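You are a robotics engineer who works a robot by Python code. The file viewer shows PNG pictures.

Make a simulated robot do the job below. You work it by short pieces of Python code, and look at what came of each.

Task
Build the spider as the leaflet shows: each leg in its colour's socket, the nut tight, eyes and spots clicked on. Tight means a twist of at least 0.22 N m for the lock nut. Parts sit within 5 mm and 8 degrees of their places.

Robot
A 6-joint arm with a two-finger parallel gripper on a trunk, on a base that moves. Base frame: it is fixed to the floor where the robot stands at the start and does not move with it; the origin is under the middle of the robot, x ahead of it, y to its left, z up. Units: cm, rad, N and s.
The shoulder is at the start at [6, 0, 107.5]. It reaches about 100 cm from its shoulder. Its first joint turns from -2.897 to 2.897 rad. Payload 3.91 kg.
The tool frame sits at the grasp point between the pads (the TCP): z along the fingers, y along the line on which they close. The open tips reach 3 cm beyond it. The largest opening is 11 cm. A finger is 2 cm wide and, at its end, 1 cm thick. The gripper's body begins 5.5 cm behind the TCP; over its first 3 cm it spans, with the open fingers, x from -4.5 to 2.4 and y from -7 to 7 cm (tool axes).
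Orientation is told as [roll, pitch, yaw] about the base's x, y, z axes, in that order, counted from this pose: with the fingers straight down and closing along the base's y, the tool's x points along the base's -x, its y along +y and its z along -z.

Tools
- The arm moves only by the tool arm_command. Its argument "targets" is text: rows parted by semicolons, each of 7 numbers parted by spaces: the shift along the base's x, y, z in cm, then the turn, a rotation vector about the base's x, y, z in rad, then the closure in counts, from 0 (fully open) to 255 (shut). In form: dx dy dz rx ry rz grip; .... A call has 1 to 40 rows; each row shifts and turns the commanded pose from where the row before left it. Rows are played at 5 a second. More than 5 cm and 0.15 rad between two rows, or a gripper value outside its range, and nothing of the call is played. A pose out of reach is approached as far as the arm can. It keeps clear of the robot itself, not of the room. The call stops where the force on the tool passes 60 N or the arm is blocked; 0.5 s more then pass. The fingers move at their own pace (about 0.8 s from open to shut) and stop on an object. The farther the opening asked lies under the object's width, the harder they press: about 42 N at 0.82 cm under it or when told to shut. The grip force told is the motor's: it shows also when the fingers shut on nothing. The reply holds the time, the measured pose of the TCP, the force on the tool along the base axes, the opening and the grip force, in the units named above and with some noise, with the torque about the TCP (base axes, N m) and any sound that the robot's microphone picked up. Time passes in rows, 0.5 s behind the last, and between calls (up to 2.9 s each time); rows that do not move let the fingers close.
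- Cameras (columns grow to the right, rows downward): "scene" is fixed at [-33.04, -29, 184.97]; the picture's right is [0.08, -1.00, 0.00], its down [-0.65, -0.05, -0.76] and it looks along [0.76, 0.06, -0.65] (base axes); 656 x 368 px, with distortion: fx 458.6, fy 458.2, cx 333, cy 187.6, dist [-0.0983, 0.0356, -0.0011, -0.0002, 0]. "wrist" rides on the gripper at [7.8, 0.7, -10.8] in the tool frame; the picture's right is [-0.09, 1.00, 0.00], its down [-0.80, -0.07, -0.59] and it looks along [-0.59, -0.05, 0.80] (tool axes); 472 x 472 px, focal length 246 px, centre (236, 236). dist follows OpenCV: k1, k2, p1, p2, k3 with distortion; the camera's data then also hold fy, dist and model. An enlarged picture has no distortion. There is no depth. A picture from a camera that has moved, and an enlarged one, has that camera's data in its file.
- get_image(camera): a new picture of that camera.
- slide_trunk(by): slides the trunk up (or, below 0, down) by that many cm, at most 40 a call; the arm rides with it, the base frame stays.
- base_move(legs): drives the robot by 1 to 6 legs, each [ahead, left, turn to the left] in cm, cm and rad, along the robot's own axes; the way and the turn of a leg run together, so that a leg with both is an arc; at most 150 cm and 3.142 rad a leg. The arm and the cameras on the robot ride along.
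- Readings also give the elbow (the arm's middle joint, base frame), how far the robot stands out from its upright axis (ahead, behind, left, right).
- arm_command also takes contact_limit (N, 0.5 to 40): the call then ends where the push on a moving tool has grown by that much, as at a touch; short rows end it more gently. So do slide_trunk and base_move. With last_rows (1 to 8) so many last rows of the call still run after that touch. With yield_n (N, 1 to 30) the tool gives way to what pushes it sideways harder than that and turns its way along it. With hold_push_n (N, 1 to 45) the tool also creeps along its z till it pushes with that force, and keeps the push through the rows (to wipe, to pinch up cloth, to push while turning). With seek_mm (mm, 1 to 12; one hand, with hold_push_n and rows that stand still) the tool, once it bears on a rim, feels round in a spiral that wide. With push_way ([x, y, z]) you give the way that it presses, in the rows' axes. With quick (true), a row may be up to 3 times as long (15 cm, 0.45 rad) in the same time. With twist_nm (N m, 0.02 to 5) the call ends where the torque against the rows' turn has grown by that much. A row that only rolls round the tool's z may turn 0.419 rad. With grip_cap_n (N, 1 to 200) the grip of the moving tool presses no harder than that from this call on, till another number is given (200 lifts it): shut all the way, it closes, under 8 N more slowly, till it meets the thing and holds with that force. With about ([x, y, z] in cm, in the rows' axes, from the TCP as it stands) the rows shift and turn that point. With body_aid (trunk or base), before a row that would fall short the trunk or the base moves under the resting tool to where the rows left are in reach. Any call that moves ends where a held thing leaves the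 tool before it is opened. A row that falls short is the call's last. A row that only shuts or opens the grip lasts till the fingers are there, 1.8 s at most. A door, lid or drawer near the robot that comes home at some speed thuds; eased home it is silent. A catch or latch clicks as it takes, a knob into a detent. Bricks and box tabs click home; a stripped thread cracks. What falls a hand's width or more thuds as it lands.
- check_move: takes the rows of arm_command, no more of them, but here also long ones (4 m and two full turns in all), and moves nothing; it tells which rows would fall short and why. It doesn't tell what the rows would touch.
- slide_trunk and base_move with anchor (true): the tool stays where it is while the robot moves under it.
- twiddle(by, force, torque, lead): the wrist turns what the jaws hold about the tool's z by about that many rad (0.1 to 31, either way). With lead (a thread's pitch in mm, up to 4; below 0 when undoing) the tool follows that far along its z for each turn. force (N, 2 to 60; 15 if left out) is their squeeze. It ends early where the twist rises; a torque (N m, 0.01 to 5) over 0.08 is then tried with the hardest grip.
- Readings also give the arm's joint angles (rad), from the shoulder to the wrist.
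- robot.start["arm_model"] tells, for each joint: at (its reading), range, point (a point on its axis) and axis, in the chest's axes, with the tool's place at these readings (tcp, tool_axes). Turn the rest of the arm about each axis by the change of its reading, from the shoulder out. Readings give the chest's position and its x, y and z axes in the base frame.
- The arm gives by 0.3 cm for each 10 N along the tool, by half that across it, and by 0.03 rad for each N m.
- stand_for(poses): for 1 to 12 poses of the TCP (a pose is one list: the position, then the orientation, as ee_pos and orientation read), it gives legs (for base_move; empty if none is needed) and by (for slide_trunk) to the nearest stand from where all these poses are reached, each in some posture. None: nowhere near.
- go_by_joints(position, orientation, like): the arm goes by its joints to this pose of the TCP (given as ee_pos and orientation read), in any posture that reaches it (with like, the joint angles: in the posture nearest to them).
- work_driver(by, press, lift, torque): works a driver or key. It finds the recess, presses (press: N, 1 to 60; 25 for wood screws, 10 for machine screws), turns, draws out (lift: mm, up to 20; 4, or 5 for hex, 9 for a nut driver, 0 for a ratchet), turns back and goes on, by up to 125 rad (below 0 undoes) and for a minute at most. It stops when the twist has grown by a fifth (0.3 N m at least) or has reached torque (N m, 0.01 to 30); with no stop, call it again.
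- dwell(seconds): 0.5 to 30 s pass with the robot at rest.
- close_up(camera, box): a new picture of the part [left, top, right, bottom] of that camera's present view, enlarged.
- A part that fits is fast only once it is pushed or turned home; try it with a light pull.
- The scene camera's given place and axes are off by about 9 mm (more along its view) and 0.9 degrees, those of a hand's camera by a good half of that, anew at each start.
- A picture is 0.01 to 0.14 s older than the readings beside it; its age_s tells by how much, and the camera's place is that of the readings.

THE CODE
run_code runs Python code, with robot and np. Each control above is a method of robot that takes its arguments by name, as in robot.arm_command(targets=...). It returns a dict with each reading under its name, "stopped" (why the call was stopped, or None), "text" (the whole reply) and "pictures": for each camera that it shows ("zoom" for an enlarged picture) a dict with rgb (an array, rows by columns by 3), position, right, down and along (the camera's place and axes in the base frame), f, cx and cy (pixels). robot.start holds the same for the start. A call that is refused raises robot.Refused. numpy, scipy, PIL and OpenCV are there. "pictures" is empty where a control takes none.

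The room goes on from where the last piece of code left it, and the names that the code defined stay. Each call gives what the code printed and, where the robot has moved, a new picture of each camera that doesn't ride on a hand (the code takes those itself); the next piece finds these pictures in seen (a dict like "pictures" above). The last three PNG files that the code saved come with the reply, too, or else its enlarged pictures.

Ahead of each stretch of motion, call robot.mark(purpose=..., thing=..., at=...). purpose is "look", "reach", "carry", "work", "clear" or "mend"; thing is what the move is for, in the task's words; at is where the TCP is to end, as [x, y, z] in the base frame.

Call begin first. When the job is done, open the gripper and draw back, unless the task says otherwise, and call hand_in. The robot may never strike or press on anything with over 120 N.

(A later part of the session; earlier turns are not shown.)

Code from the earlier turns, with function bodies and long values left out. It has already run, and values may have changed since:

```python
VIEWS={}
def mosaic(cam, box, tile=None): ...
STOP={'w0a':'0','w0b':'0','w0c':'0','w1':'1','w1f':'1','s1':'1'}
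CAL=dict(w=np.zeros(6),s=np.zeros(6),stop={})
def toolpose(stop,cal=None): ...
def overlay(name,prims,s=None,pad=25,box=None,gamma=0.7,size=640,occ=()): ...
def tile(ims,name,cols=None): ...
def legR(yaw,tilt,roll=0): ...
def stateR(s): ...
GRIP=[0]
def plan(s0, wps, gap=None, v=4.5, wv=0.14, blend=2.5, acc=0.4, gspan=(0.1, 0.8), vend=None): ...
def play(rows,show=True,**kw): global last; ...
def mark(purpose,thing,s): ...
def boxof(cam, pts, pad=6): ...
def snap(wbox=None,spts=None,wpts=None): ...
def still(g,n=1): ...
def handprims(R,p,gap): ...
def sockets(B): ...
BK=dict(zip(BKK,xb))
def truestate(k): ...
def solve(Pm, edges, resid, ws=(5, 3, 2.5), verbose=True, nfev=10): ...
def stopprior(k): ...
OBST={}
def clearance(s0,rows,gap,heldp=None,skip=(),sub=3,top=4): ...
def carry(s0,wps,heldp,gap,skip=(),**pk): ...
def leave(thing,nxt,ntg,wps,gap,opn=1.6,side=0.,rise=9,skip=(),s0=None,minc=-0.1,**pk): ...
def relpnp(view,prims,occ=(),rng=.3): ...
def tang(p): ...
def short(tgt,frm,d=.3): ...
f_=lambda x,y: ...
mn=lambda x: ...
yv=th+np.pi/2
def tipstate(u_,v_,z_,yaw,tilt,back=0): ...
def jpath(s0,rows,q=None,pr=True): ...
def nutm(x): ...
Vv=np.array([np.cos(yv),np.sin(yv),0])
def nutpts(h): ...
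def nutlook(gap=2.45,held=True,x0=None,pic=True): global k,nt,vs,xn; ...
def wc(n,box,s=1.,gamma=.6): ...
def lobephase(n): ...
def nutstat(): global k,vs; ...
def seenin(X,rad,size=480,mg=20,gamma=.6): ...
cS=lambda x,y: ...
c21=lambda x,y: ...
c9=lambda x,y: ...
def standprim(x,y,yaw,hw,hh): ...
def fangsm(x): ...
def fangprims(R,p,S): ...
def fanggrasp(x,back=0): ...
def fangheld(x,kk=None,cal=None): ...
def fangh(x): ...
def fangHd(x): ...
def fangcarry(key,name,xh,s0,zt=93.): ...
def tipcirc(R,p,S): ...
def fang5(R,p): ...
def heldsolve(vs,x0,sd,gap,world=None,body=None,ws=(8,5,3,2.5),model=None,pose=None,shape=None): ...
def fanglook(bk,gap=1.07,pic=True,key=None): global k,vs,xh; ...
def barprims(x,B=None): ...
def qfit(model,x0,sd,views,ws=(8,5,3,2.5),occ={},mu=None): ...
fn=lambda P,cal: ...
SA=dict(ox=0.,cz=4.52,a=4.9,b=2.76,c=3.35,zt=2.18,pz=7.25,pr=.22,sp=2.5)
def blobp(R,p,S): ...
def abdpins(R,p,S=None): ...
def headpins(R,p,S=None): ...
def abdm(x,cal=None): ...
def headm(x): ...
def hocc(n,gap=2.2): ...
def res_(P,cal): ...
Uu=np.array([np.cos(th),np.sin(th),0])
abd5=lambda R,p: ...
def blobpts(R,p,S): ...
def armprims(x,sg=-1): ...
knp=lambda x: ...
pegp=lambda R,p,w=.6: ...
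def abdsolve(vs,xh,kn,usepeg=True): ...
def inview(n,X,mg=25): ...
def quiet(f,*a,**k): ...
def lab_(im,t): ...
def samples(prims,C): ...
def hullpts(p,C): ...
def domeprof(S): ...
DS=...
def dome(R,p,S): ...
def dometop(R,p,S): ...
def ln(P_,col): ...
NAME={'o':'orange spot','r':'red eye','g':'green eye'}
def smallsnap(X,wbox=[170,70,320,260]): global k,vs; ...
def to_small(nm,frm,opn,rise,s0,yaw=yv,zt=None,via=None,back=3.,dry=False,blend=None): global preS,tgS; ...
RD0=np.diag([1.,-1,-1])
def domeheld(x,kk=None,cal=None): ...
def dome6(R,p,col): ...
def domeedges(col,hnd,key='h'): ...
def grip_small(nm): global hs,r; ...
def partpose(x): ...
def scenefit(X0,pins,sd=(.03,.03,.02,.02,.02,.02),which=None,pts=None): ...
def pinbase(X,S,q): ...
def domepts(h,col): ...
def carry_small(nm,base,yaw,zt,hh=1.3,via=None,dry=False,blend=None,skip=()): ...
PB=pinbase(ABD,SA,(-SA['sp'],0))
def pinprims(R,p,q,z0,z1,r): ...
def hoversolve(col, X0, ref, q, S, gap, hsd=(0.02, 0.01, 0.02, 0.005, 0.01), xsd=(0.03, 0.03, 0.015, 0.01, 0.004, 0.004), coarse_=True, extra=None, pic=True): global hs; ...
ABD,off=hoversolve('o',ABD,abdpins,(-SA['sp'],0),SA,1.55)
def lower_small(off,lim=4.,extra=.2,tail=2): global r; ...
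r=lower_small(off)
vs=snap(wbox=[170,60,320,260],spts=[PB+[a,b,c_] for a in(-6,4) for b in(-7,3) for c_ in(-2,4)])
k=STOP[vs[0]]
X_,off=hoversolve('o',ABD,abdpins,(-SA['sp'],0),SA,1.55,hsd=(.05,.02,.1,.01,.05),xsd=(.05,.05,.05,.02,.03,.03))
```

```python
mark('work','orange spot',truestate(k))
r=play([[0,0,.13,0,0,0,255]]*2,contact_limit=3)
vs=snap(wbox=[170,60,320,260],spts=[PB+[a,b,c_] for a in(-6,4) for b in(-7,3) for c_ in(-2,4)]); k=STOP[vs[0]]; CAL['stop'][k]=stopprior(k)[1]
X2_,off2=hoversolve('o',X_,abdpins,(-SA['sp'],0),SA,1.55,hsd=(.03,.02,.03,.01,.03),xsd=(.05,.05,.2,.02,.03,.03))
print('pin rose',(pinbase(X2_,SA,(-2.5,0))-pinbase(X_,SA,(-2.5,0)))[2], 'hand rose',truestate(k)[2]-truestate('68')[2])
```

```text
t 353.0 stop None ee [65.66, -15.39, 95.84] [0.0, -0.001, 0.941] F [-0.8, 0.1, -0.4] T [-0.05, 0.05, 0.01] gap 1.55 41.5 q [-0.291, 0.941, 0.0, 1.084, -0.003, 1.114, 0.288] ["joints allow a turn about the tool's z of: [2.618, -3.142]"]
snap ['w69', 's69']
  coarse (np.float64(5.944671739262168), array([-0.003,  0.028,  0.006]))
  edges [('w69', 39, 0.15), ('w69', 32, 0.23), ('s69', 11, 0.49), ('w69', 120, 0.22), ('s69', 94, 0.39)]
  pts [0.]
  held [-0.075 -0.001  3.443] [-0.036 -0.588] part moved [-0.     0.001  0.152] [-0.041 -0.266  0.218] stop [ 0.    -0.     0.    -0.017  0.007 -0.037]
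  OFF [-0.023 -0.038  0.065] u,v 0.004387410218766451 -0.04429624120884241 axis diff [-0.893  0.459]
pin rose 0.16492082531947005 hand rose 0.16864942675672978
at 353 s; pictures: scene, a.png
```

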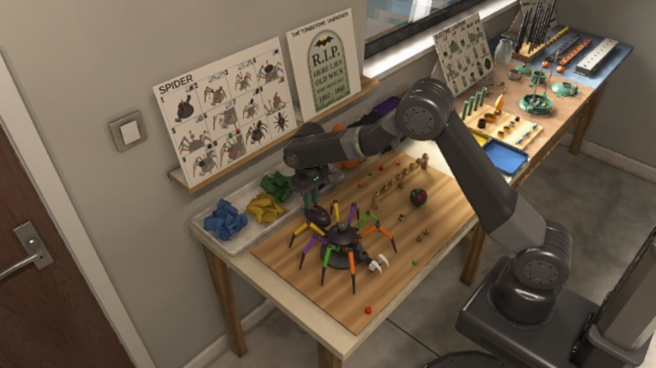

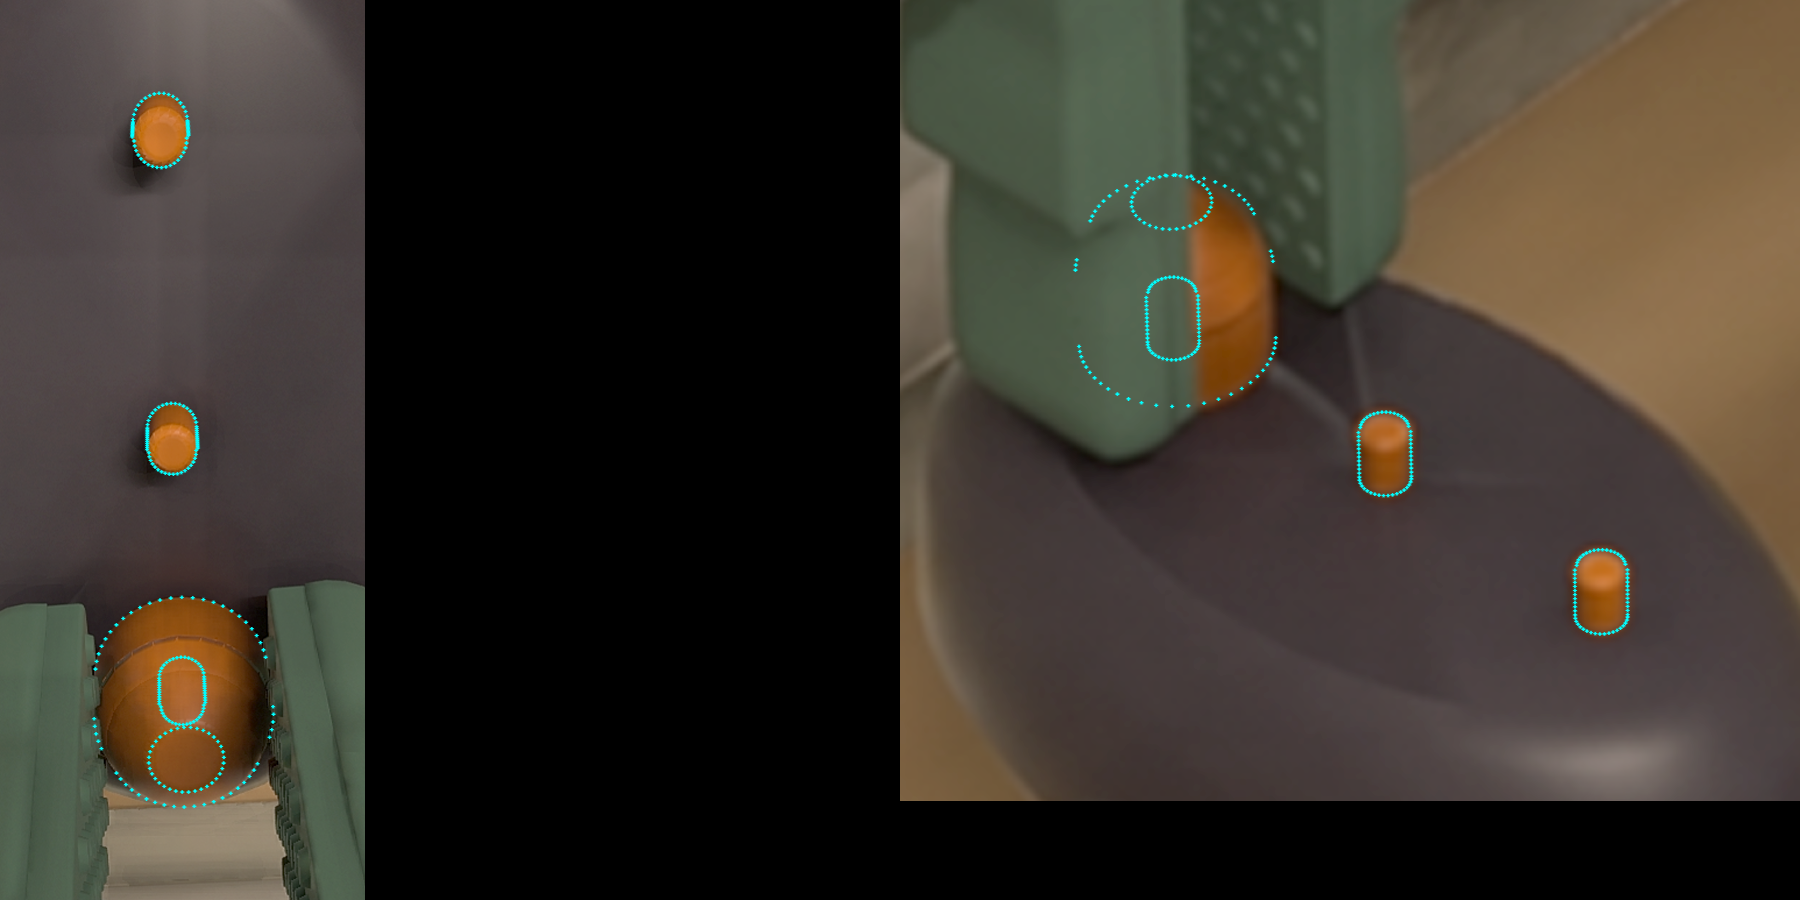

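```python
print(truestate('68')-truestate('67'))
s0=truestate(k); r=play([[0,0,-.1,0,0,0,255]]*2); s0[2]-=.17
def placed_small(nm,X,S,q): OBST['on_'+nm]=[('cyl',pinbase(X,S,q)+[0,0,.8],DS[nm[0]][0],.8)]
placed_small('o1',ABD,SA,(-2.5,0))
to_small('o2','orange spot',2.5,2.6,s0,zt=99.,back=2.8)
```

```text
[ 0.124  0.037 -1.447  0.    -0.003  0.001]
t 353.7 stop None ee [65.73, -15.44, 95.75] [0.0, -0.003, 0.941] F [-0.7, 1.5, 1.2] T [0.08, 0.09, -0.04] gap 1.55 41.8 q [-0.291, 0.942, 0.0, 1.087, -0.003, 1.107, 0.288] ["joints allow a turn about the tool's z of: [2.618, -3.142]"]
  clearance [('on_o1', (0.27, 0)), ('abd', (0.43, 0)), ('o2', (1.44, 9)), ('board', (2.98, 9))] of 10
t 357.5 stop None ee [90.02, -29.63, 86.93] [0.004, 0.0, 0.924] F [0.0, 0.5, -0.3] T [0.04, -0.01, 0.02] gap 2.61 0.0 q [0.152, 1.147, 0.0, 0.939, 0.005, 1.054, -0.143] ["joints allow a turn about the tool's z of: [3.142, -2.793]"]
rows 10 err [ 0.115 -0.004  0.186] [0.163 0.07  0.323]
snap ['w70', 's70']
  coarse (np.float64(4.605650544494656), array([0.039, 0.014, 0.016]))
  edges [('w70', 56, 0.28), ('s70', 41, 0.12), ('w70', 31, 0.28)]
  pts [0.]
  moved [ 0.006 -0.   ] stop [ 0.    -0.    -0.     0.016  0.033 -0.139] state-pre [ 0.134 -0.018 -0.011  0.002  0.001  0.005]
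at 358 s; pictures: scene, a.png
```

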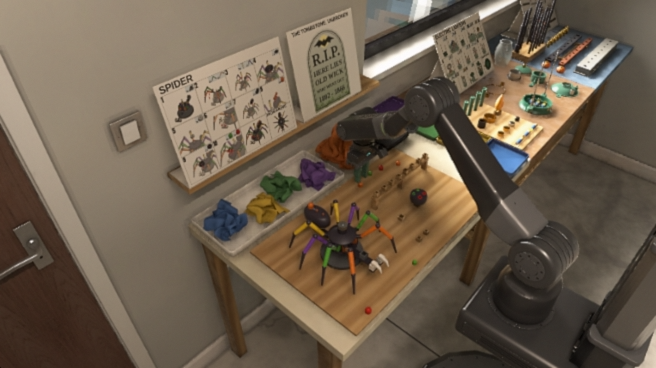

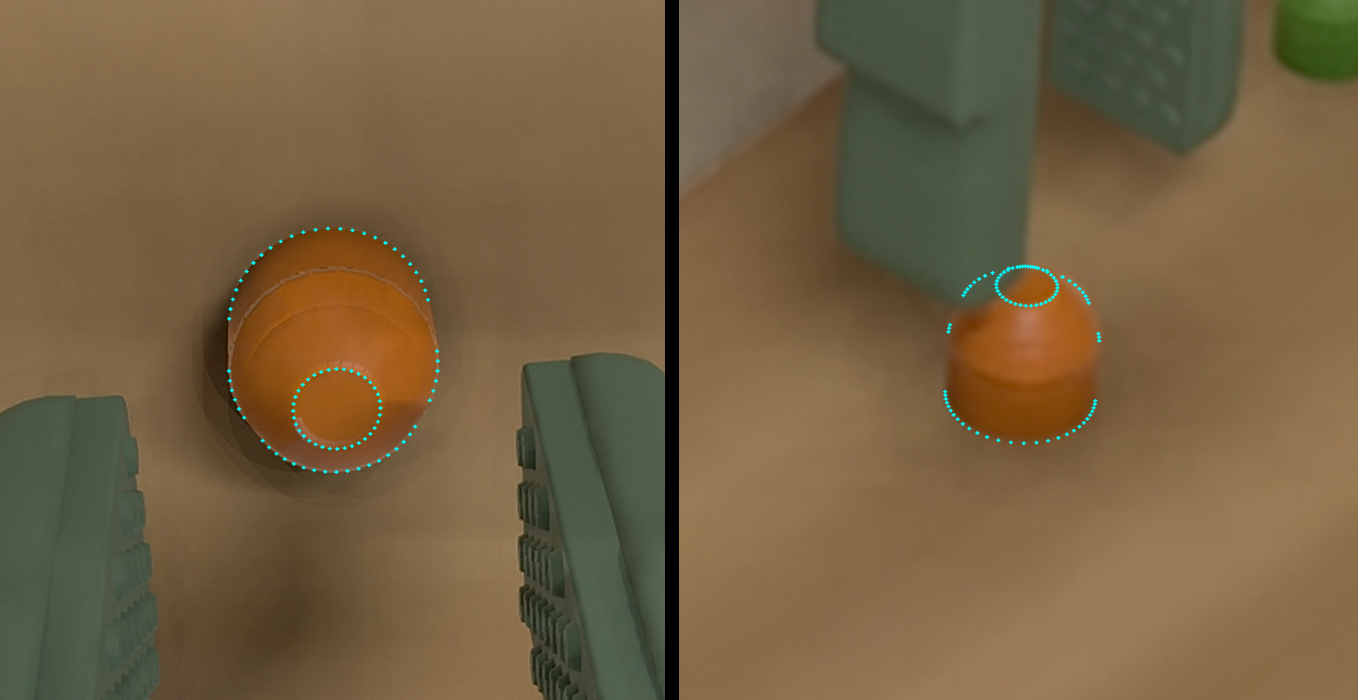

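```python
tgS[2]-=.06
grip_small('o2')
assert 1.4<r['finger_gap']<1.75 and abs(hs[0])<.3 and 3<hs[2]<3.55
def abdref(done,todo):
    def f(R,p):
        o=[]
        for x in todo: o+=pinprims(R,p,(x*SA['sp'],0),SA['cz']+SA['zt'],SA['pz'],SA['pr'])
        for x in done: o+=dome(R,p+R@[x*SA['sp'],0,SA['cz']+SA['zt']+.02],DS['o'])
        return o
    return f
ref=abdref([-1],[0,1]); ABD=scenefit(ABD,ref,sd=(.02,.02,.02,.03,.01,.01))
PB=pinbase(ABD,SA,(0,0))
r=carry_small('o2',PB,yv+.015,99.0,hh=1.5)
vs=snap(wbox=[170,60,320,270],spts=[PB+[a,b,c_] for a in(-4,4) for b in(-5,5) for c_ in(-2,4)]); k=STOP[vs[0]]; CAL['stop'][k]=stopprior(k)[1]
ABD,off=hoversolve('o',ABD,ref,(0,0),SA,1.55)
```

```text
clearance [('board', (0.12, 3)), ('o2', (0.42, 1)), ('g1', (3.43, 3)), ('tub', (6.05, 3))] of 4
t 359.6 stop None ee [89.76, -29.43, 84.07] [-0.002, 0.004, 0.92] F [1.0, 0.5, 0.7] T [-0.02, -0.03, 0.0] gap 1.59 41.7 q [0.147, 1.19, 0.0, 0.942, -0.003, 1.011, -0.126] ['mean force: [0.16, -0.12, 0.02]', "joints allow a turn about the tool's z of: [3.142, -2.793]"]
snap ['w71', 's71']
  edges [('w71', 39, 0.17), ('w71', 29, 0.31), ('s71', 19, 0.28)]
  pts [0.9]
  held [-0.078  0.007  3.042] [-0.301  0.006] [0.015 0.005 0.03  0.005 0.006] stop [-0.    -0.    -0.     0.069 -0.077 -0.112]
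  edges [('sT', 150, 0.4)]
  pts [0.]
  part [-0.006 -0.007 -0.01 ] [-0.889 -0.006  0.256]
  clearance [('on_o1', (0.76, 11)), ('abd', (0.91, 11)), ('Yp', (2.25, 9)), ('Ym', (3.61, 11)), ('g1', (4.2, 0)), ('cap', (6.24, 11))] of 12
  clearance [('on_o1', (0.76, 11)), ('abd', (0.91, 11)), ('Yp', (2.25, 9)), ('Ym', (3.61, 11))] of 12
t 363.0 stop None ee [64.16, -17.42, 97.11] [-0.001, -0.006, 0.936] F [0.4, 0.4, -0.3] T [-0.02, -0.01, -0.01] gap 1.59 42.1 q [-0.304, 0.876, 0.0, 1.18, -0.003, 1.079, 0.307] ["joints allow a turn about the tool's z of: [2.618, -3.316]"]
snap ['w72', 's72']
  coarse (np.float64(5.098900047706556), array([0.11 , 0.098, 0.065]))
  edges [('w72', 37, 0.13), ('w72', 33, 0.41), ('s72', 21, 0.68), ('w72', 107, 0.28), ('s72', 85, 0.35)]
  pts [0.]
  held [-0.077  0.005  3.046] [-0.285 -0.338] part moved [0.006 0.005 0.001] [-0.435  0.161 -0.045] stop [-0.    -0.     0.    -0.085 -0.064 -0.083]
  OFF [ 0.073 -0.104  1.775] u,v 0.12089963233438342 -0.03841466823168716 axis diff [-0.04  -0.184]
at 363 s; pictures: scene, a.png
```

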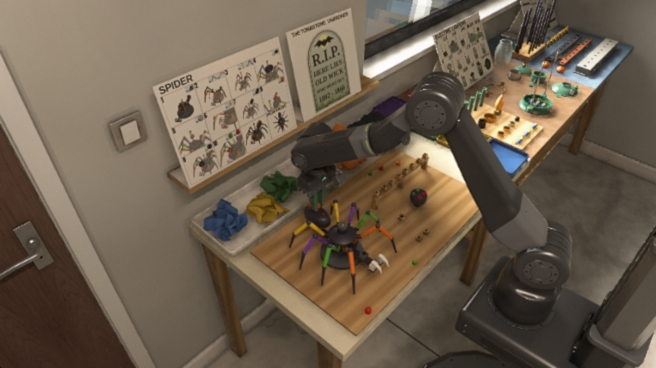

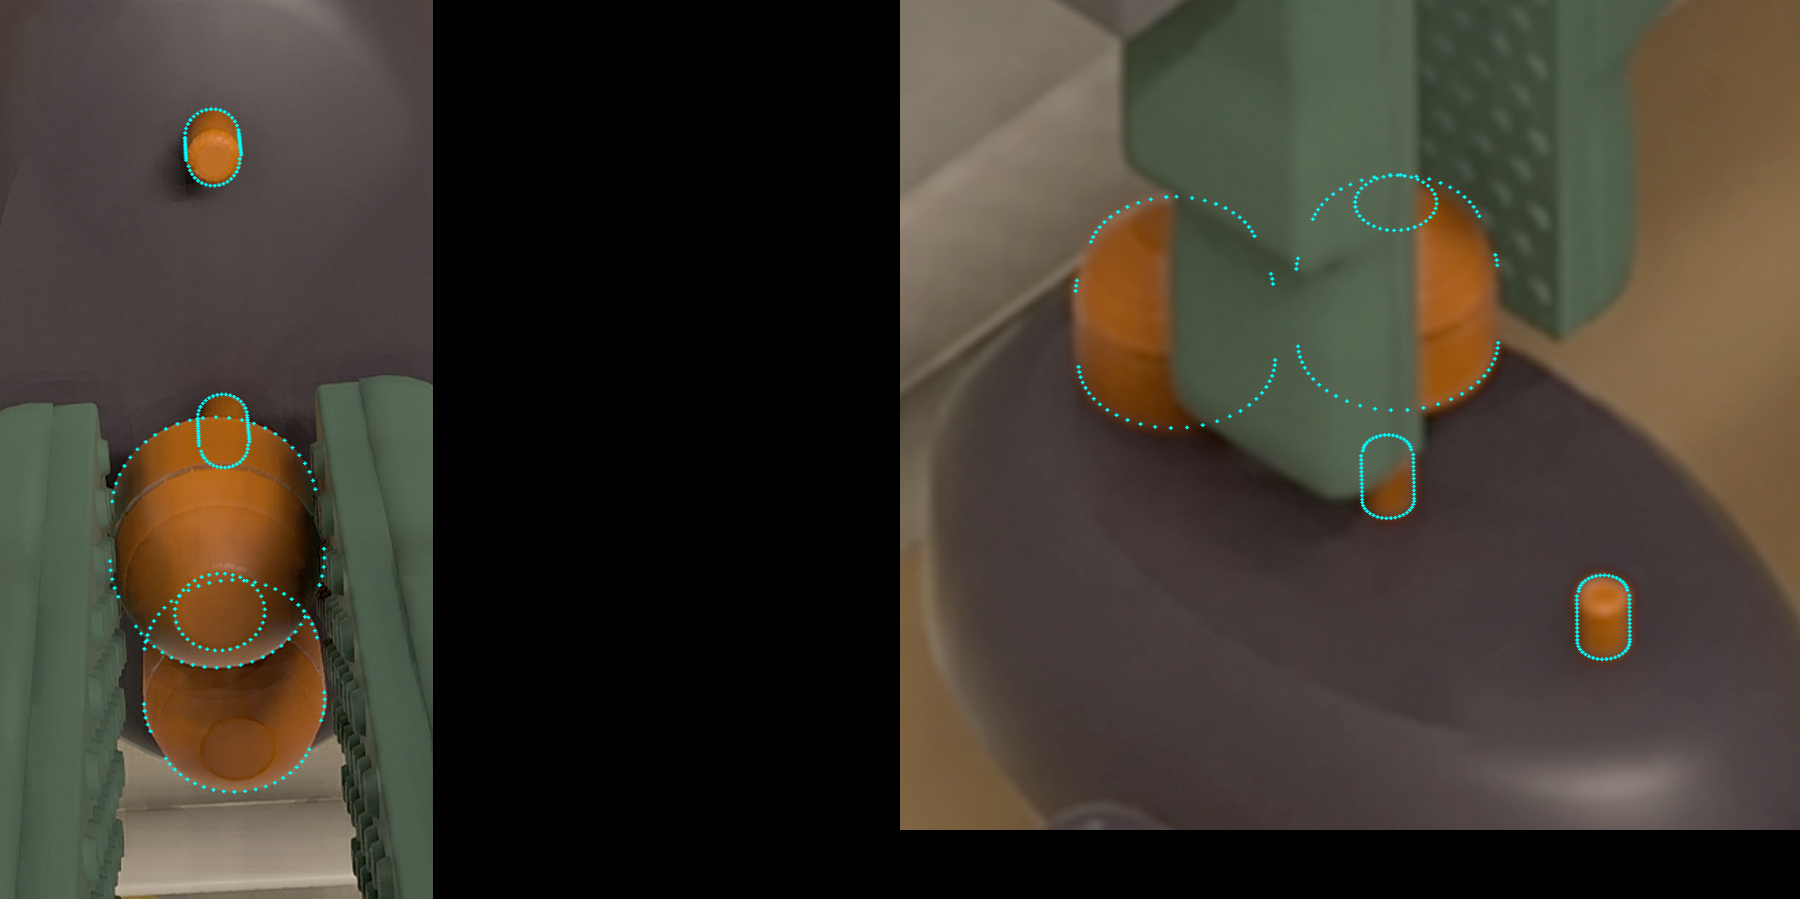

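```python
def lower_small(off,lim=5.,extra=.25,tail=2,cmd=.2):
    # blends the measured sideways offset with the commanded one, toward which the first joint settles
    global r
    t=tang(truestate(k)); sg=np.sign(t@Uu); d=-off.copy(); d[2]=0; e=off@t*sg; d-=t*sg*(cmd-e)*.4; g=GRIP[0]; h=off[2]; dz=max(h-.85,0)
    n=2 if dz<.8 else 3
    rows=[list(d/n+[0,0,-dz/n])+[0,0,0,g]]*n; z=h-dz
    while z>-extra: st=.14 if z>.25 else .09; rows.append([0,0,-st,0,0,0,g]); z-=st
    print('  shift',d); r=play(rows+still(g,tail),contact_limit=lim); return r
def seatlook(col,X,ref,q,S,wbox=[170,60,320,270],xsd=(.05,.05,.05,.02,.03,.03)):
    global vs,k
    P_=pinbase(X,S,q); k0=k
    vs=snap(wbox=wbox,spts=[P_+[a,b,c_] for a in(-5,5) for b in(-6,6) for c_ in(-2,4)]); k=STOP[vs[0]]; CAL['stop'][k]=stopprior(k)[1]
    X_,off=hoversolve(col,X,ref,q,S,2*DS[col][0]-.1,hsd=(.04,.02,.06,.01,.04),xsd=xsd); print('  hand moved',(truestate(k)-truestate(k0))[:3]); return X_,off
r=lower_small(off)
X_,off=seatlook('o',ABD,abdref([-1],[1]),(0,0),SA)
```

```text
shift [-0.106  0.119  0.   ]
t 365.8 stop stopped in row 12: the force on the tool changed by as much as was asked; the commanded pose now lies on the row's line, as far along as the tool got ee [64.02, -17.51, 95.33] [0.001, -0.004, 0.936] F [-0.7, -0.2, 0.4] T [-0.01, 0.0, -0.03] gap 1.59 42.3 q [-0.305, 0.901, 0.0, 1.187, -0.002, 1.049, 0.309] ["joints allow a turn about the tool's z of: [2.618, -3.316]", 'heard: snap', "stopped in row 12: the force on the tool changed by as much as was asked; the commanded pose now lies on the row's line, as far along as the tool got"]
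snap ['w73', 's73']
  coarse (np.float64(5.35942321040562), array([ 0.073, -0.038,  0.007]))
  edges [('w73', 38, 0.11), ('w73', 31, 0.63), ('s73', 18, 0.14), ('w73', 110, 0.36), ('s73', 56, 0.37)]
  pts [0.]
  held [-0.086  0.006  3.071] [-0.304 -1.001] part moved [-0.022 -0.023 -0.008] [ 0.037  0.356 -0.171] stop [ 0.    -0.     0.    -0.038  0.058 -0.062]
  OFF [-0.015 -0.012  0.019] u,v -0.004982001008029633 -0.019071785891860014 axis diff [0.134 0.161]
  hand moved [-0.067  0.081 -1.739]
at 366 s; pictures: scene, a.png
```

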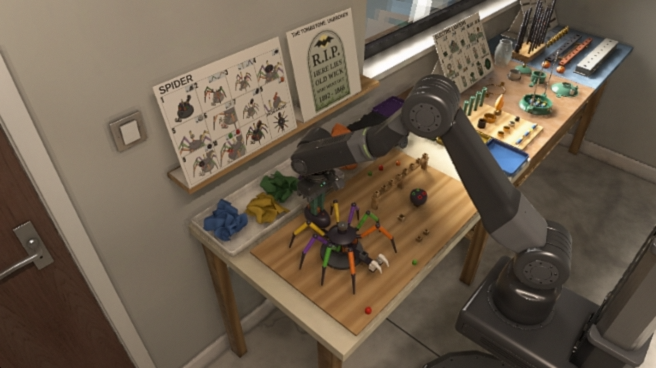

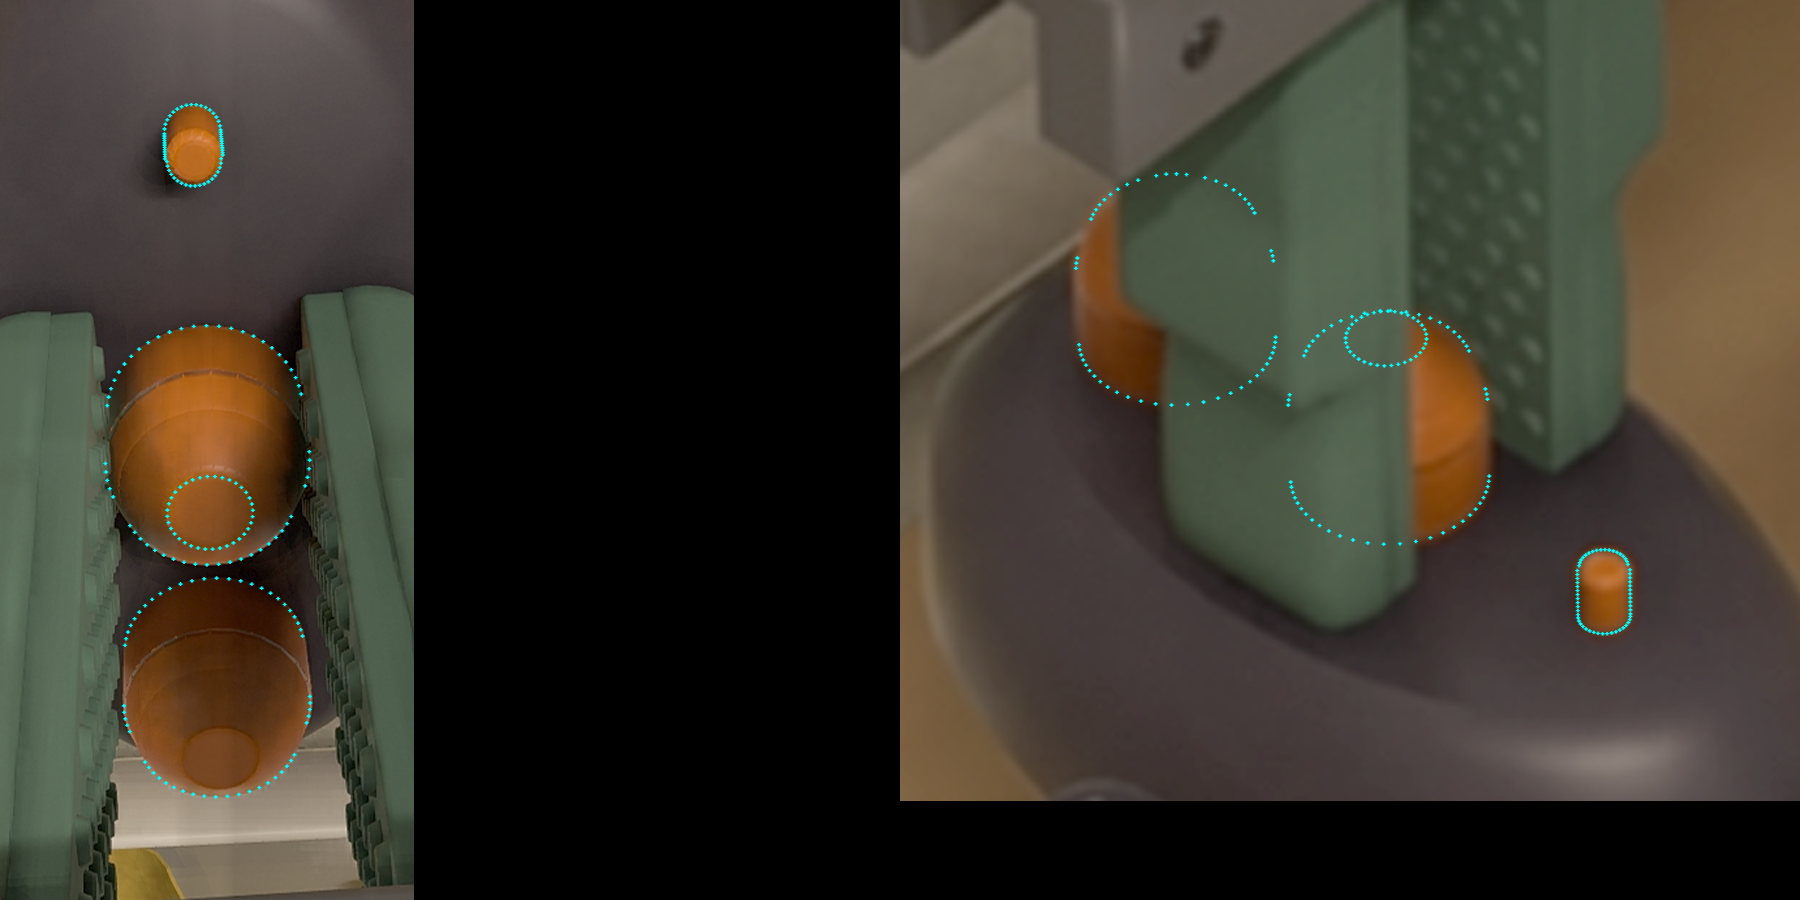

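```python
def pullcheck(col,X,ref,q,S):
    global r
    mark('work',NAME[col],truestate(k)); k0=k; z0=pinbase(X,S,q)[2]
    r=play([[0,0,.13,0,0,0,255]]*2,contact_limit=3)
    X2,off=quiet(seatlook,col,X+[0,0,.08,0,0,0],ref,q,S,xsd=(.05,.05,.2,.02,.03,.03)); rose=pinbase(X2,S,q)[2]-z0; hr=truestate(k)[2]-truestate(k0)[2]
    print('  part rose',round(rose,3),'hand rose',round(hr,3),'gap under cap',round(off[2],3))
    assert hr>.08 and abs(rose-hr)<.07
    s0=truestate(k); r=play([[0,0,-.1,0,0,0,255]]*2); s0[2]-=min(hr,.2); return s0
s0=pullcheck('o',X_,abdref([-1],[1]),(0,0),SA)
placed_small('o2',ABD,SA,(0,0))
to_small('o3','orange spot',2.5,2.8,s0,zt=99.3,back=2.8)
```

```text
t 366.6 stop None ee [64.1, -17.26, 95.62] [-0.002, -0.001, 0.933] F [-1.3, -2.3, -0.4] T [-0.13, 0.06, 0.0] gap 1.59 42.1 q [-0.305, 0.899, 0.0, 1.182, -0.002, 1.058, 0.309] ["joints allow a turn about the tool's z of: [2.618, -3.316]"]
  part rose 0.237 hand rose 0.236 gap under cap 0.004
t 367.4 stop None ee [63.95, -17.3, 95.5] [-0.002, -0.004, 0.936] F [-0.6, -0.9, -0.8] T [-0.07, 0.05, 0.03] gap 1.59 41.7 q [-0.305, 0.901, 0.0, 1.185, -0.002, 1.052, 0.309] ["joints allow a turn about the tool's z of: [2.618, -3.316]"]
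  clearance [('abd', (0.11, 0)), ('on_o2', (0.41, 0)), ('on_o1', (0.96, 1)), ('o3', (1.44, 13))] of 14
Traceback (most recent call last):
  File "code155", line 11, in <module>
    to_small('o3','orange spot',2.5,2.8,s0,zt=99.3,back=2.8)
    ~~~~~~~~^^^^^^^^^^^^^^^^^^^^^^^^^^^^^^^^^^^^^^^^^^^^^^^^
  File "code146", line 17, in to_small
    r=leave(frm,NAME[nm[0]],tgS,via+[preS],gp,opn=opn,rise=rise,s0=s0,blend=blend,vend=.3,minc=.15)
  File "code42", line 8, in leave
    if o and o[0][1][0]<minc: raise RuntimeError('clearance')
                              ^^^^^^^^^^^^^^^^^^^^^^^^^^^^^^^
RuntimeError: clearance
at 367 s; pictures: scene, a.png
```

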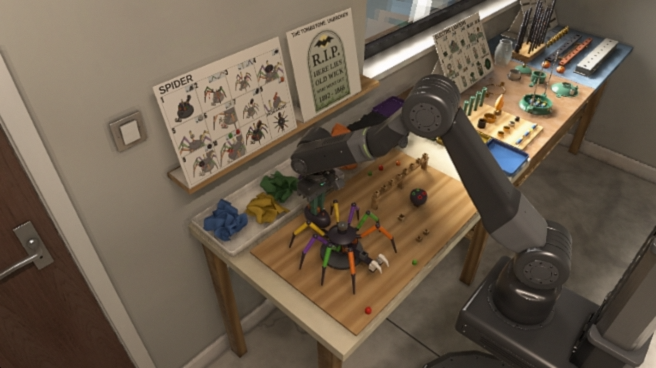

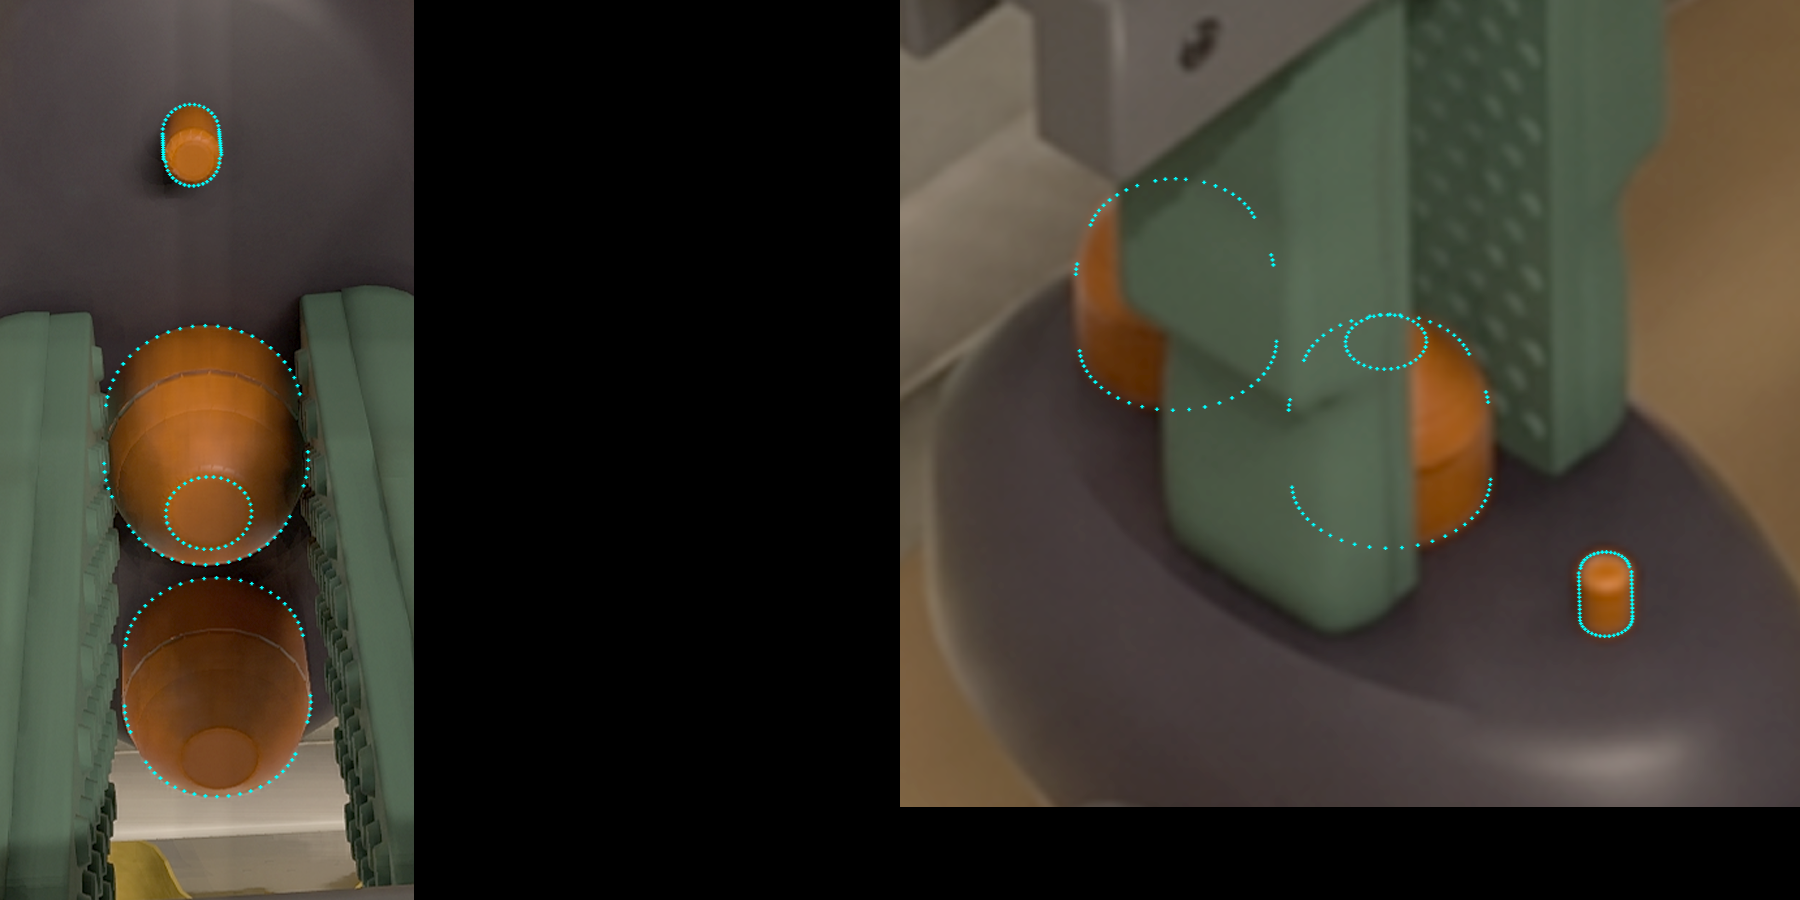

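```python
_leave=leave
def leave(*a,**kw):
    kw['minc']=-.12; return _leave(*a,**kw)
to_small('o3','orange spot',2.5,2.8,s0,zt=99.3,back=2.8)
```

```text
clearance [('abd', (0.11, 0)), ('on_o2', (0.41, 0)), ('on_o1', (0.96, 1)), ('o3', (1.44, 13))] of 14
t 371.9 stop None ee [103.43, -43.16, 86.87] [0.004, -0.004, 0.928] F [-0.4, 0.3, 0.1] T [-0.03, -0.01, 0.0] gap 2.68 0.1 q [0.429, 1.241, 0.0, 0.728, 0.005, 1.168, -0.422] ["joints allow a turn about the tool's z of: [3.316, -2.443]"]
rows 14 err [ 0.012 -0.098  0.058] [0.287 0.29  0.129]
snap ['w75', 's75']
  coarse (np.float64(5.083196315220933), array([-0.103,  0.064, -0.005]))
  edges [('w75', 56, 0.2), ('s75', 41, 0.35), ('w75', 29, 0.28)]
  pts [0.]
  moved [-0.005 -0.006] stop [ 0.    -0.001 -0.     0.126 -0.037 -0.114] state-pre [ 0.151 -0.118 -0.08   0.005  0.005  0.003]
at 372 s; pictures: scene, a.png
```

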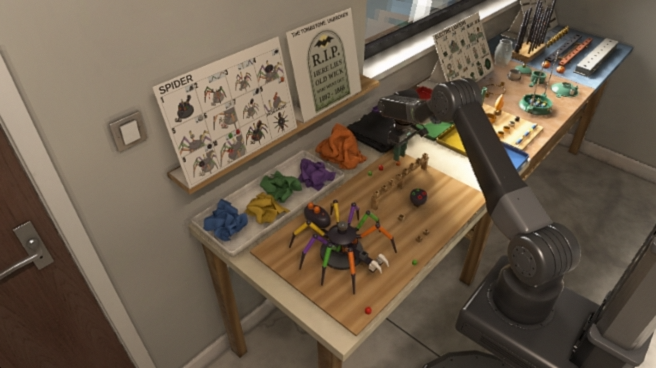

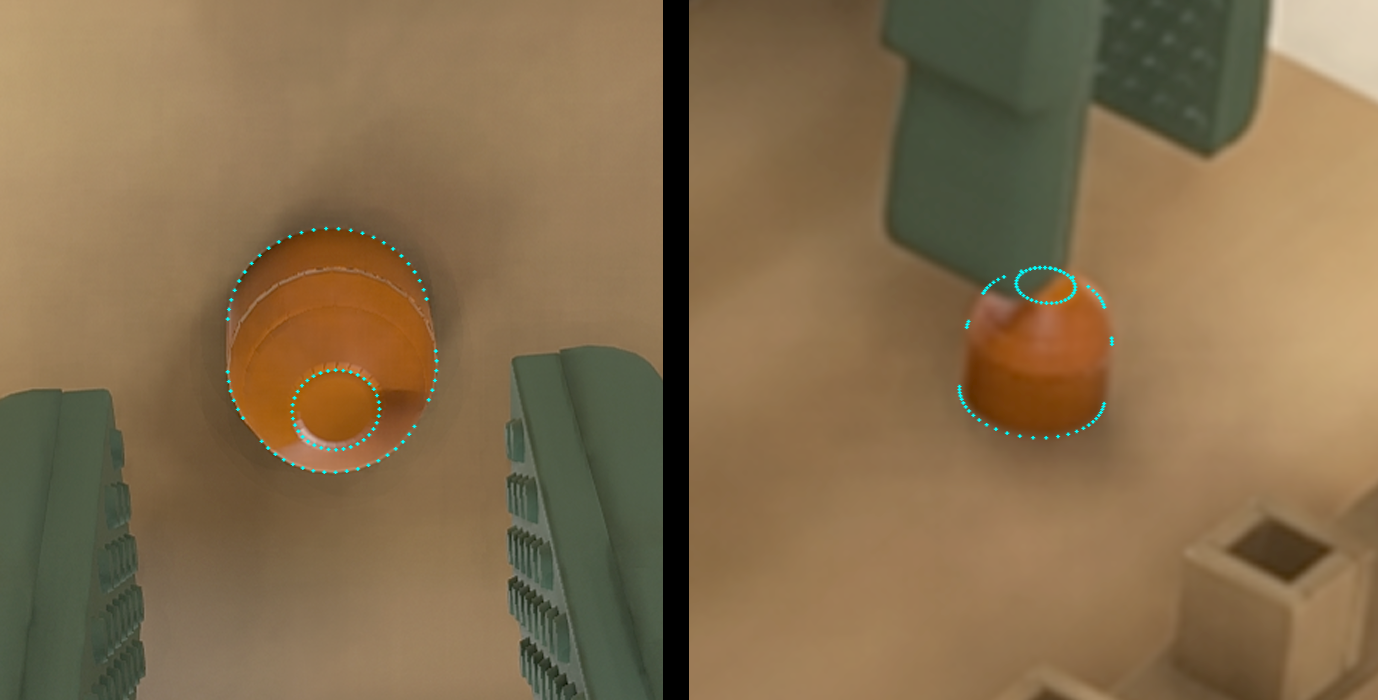

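```python
tgS[2]+=.04
grip_small('o3')
assert 1.4<r['finger_gap']<1.75 and abs(hs[0])<.3 and 3<hs[2]<3.55
ref=abdref([-1,0],[1]); ABD=scenefit(ABD,ref,sd=(.02,.02,.02,.03,.01,.01))
PB=pinbase(ABD,SA,(SA['sp'],0))
r=carry_small('o3',PB,yv+.015,99.0,hh=1.5)
vs=snap(wbox=[170,100,320,280],spts=[PB+[a,b,c_] for a in(-4,5) for b in(-4,6) for c_ in(-2,4)]); k=STOP[vs[0]]; CAL['stop'][k]=stopprior(k)[1]
ABD,off=hoversolve('o',ABD,ref,(SA['sp'],0),SA,1.55)
```

```text
clearance [('board', (0.22, 3)), ('o3', (0.38, 1)), ('r1', (3.36, 3)), ('rack', (5.12, 3))] of 4
t 373.9 stop None ee [103.21, -42.97, 84.18] [0.0, 0.006, 0.918] F [0.0, -0.6, -0.3] T [-0.02, -0.02, 0.01] gap 1.55 42.2 q [0.426, 1.281, 0.0, 0.724, -0.003, 1.14, -0.405] ['mean force: [-0.12, 0.18, 0.12]', "joints allow a turn about the tool's z of: [3.316, -2.618]"]
snap ['w76', 's76']
  edges [('w76', 38, 0.22), ('w76', 33, 0.47), ('s76', 19, 0.5)]
  pts [0.9]
  held [-0.03   0.004  3.201] [-0.139  0.016] [0.016 0.005 0.031 0.005 0.005] stop [-0.    -0.    -0.     0.048 -0.118 -0.115]
  edges [('sT', 159, 0.22)]
  pts [0.]
  part [-0.005 -0.01  -0.008] [ 0.375 -0.052 -0.004]
  clearance [('on_o2', (0.79, 14)), ('abd', (0.91, 14)), ('Yp', (1.52, 12)), ('on_o1', (3.18, 14)), ('Ym', (3.37, 14)), ('r1', (3.92, 0))] of 15
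  clearance [('on_o2', (0.79, 14)), ('abd', (0.91, 14)), ('Yp', (1.52, 12)), ('on_o1', (3.18, 14))] of 15
t 377.4 stop None ee [62.72, -19.15, 97.11] [-0.001, -0.003, 0.935] F [0.0, 1.0, -0.1] T [-0.01, 0.03, -0.02] gap 1.55 42.1 q [-0.318, 0.834, 0.0, 1.262, -0.003, 1.044, 0.321] ["joints allow a turn about the tool's z of: [2.618, -3.316]"]
snap ['w77', 's77']
  coarse (np.float64(5.039176646574237), array([0.118, 0.075, 0.087]))
  edges [('w77', 37, 0.22), ('w77', 33, 0.42), ('s77', 19, 0.32), ('w77', 108, 0.33), ('s77', 98, 0.17)]
  pts [0.]
  held [-0.027  0.002  3.199] [-0.14  -0.374] part moved [-0.003 -0.015 -0.004] [-0.294  0.335 -0.05 ] stop [ 0.    -0.     0.    -0.103 -0.067 -0.08 ]
  OFF [0.073 0.044 1.643] u,v 0.031510860087731775 0.07946330601361369 axis diff [-0.274 -0.12 ]
at 377 s; pictures: scene, a.png
```

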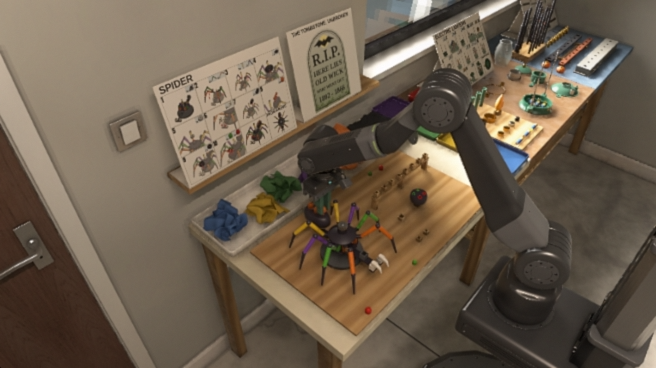

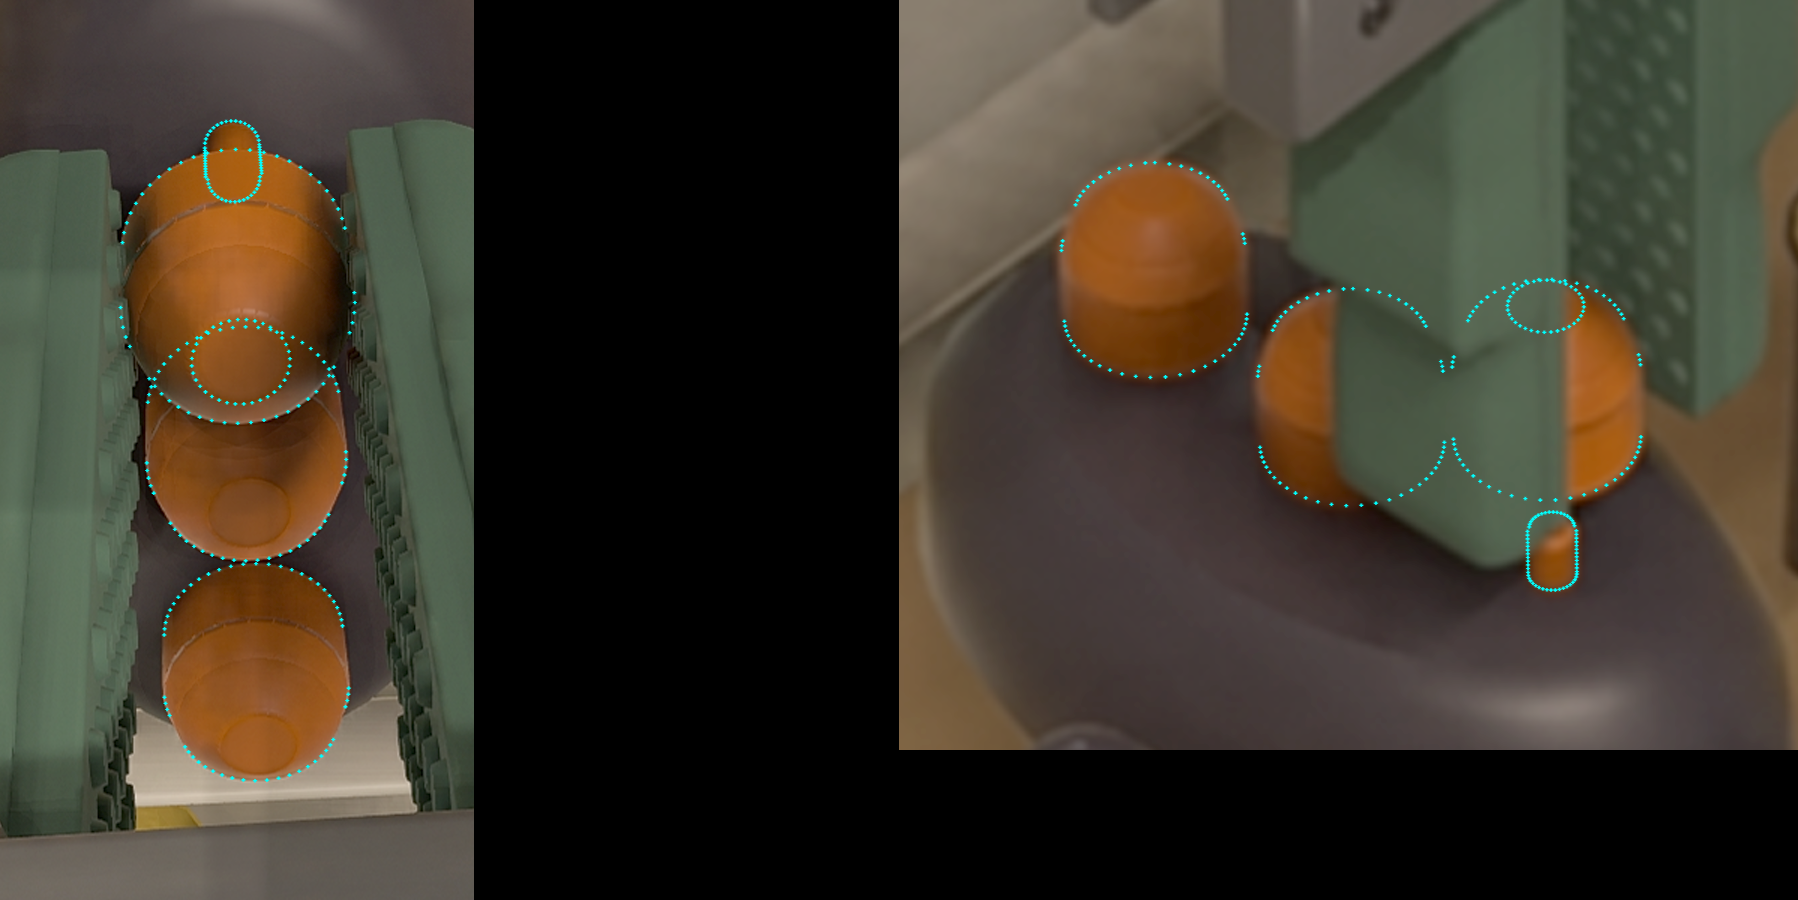

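```python
r=lower_small(off)
X_,off=seatlook('o',ABD,abdref([-1,0],[]),(SA['sp'],0),SA,wbox=[170,100,320,280])
```

```text
shift [-0.128 -0.019  0.   ]
t 380.3 stop stopped in row 12: the force on the tool changed by as much as was asked; the commanded pose now lies on the row's line, as far along as the tool got ee [62.46, -19.33, 95.53] [-0.002, -0.004, 0.935] F [0.4, -0.2, 0.4] T [-0.04, -0.04, -0.02] gap 1.55 42.1 q [-0.321, 0.855, 0.0, 1.276, -0.005, 1.007, 0.326] ["joints allow a turn about the tool's z of: [2.618, -3.316]", 'heard: snap', "stopped in row 12: the force on the tool changed by as much as was asked; the commanded pose now lies on the row's line, as far along as the tool got"]
snap ['w78', 's78']
  coarse (np.float64(4.52974271488212), array([0.006, 0.037, 0.025]))
  edges [('w78', 38, 0.08), ('w78', 31, 0.67), ('s78', 13, 0.28), ('w78', 73, 0.18), ('s78', 39, 0.17)]
  pts [0.]
  held [-0.021  0.002  3.185] [-0.129 -0.477] part moved [-0.024 -0.021  0.045] [-0.381 -0.523  0.676] stop [ 0.    -0.     0.    -0.054  0.049 -0.167]
  OFF [ 0.003  0.015 -0.009] u,v -0.00719310623428966 0.013887561863234933 axis diff [ 0.621 -0.018]
  hand moved [-0.206 -0.033 -1.643]
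at 380 s; pictures: scene, a.png
```

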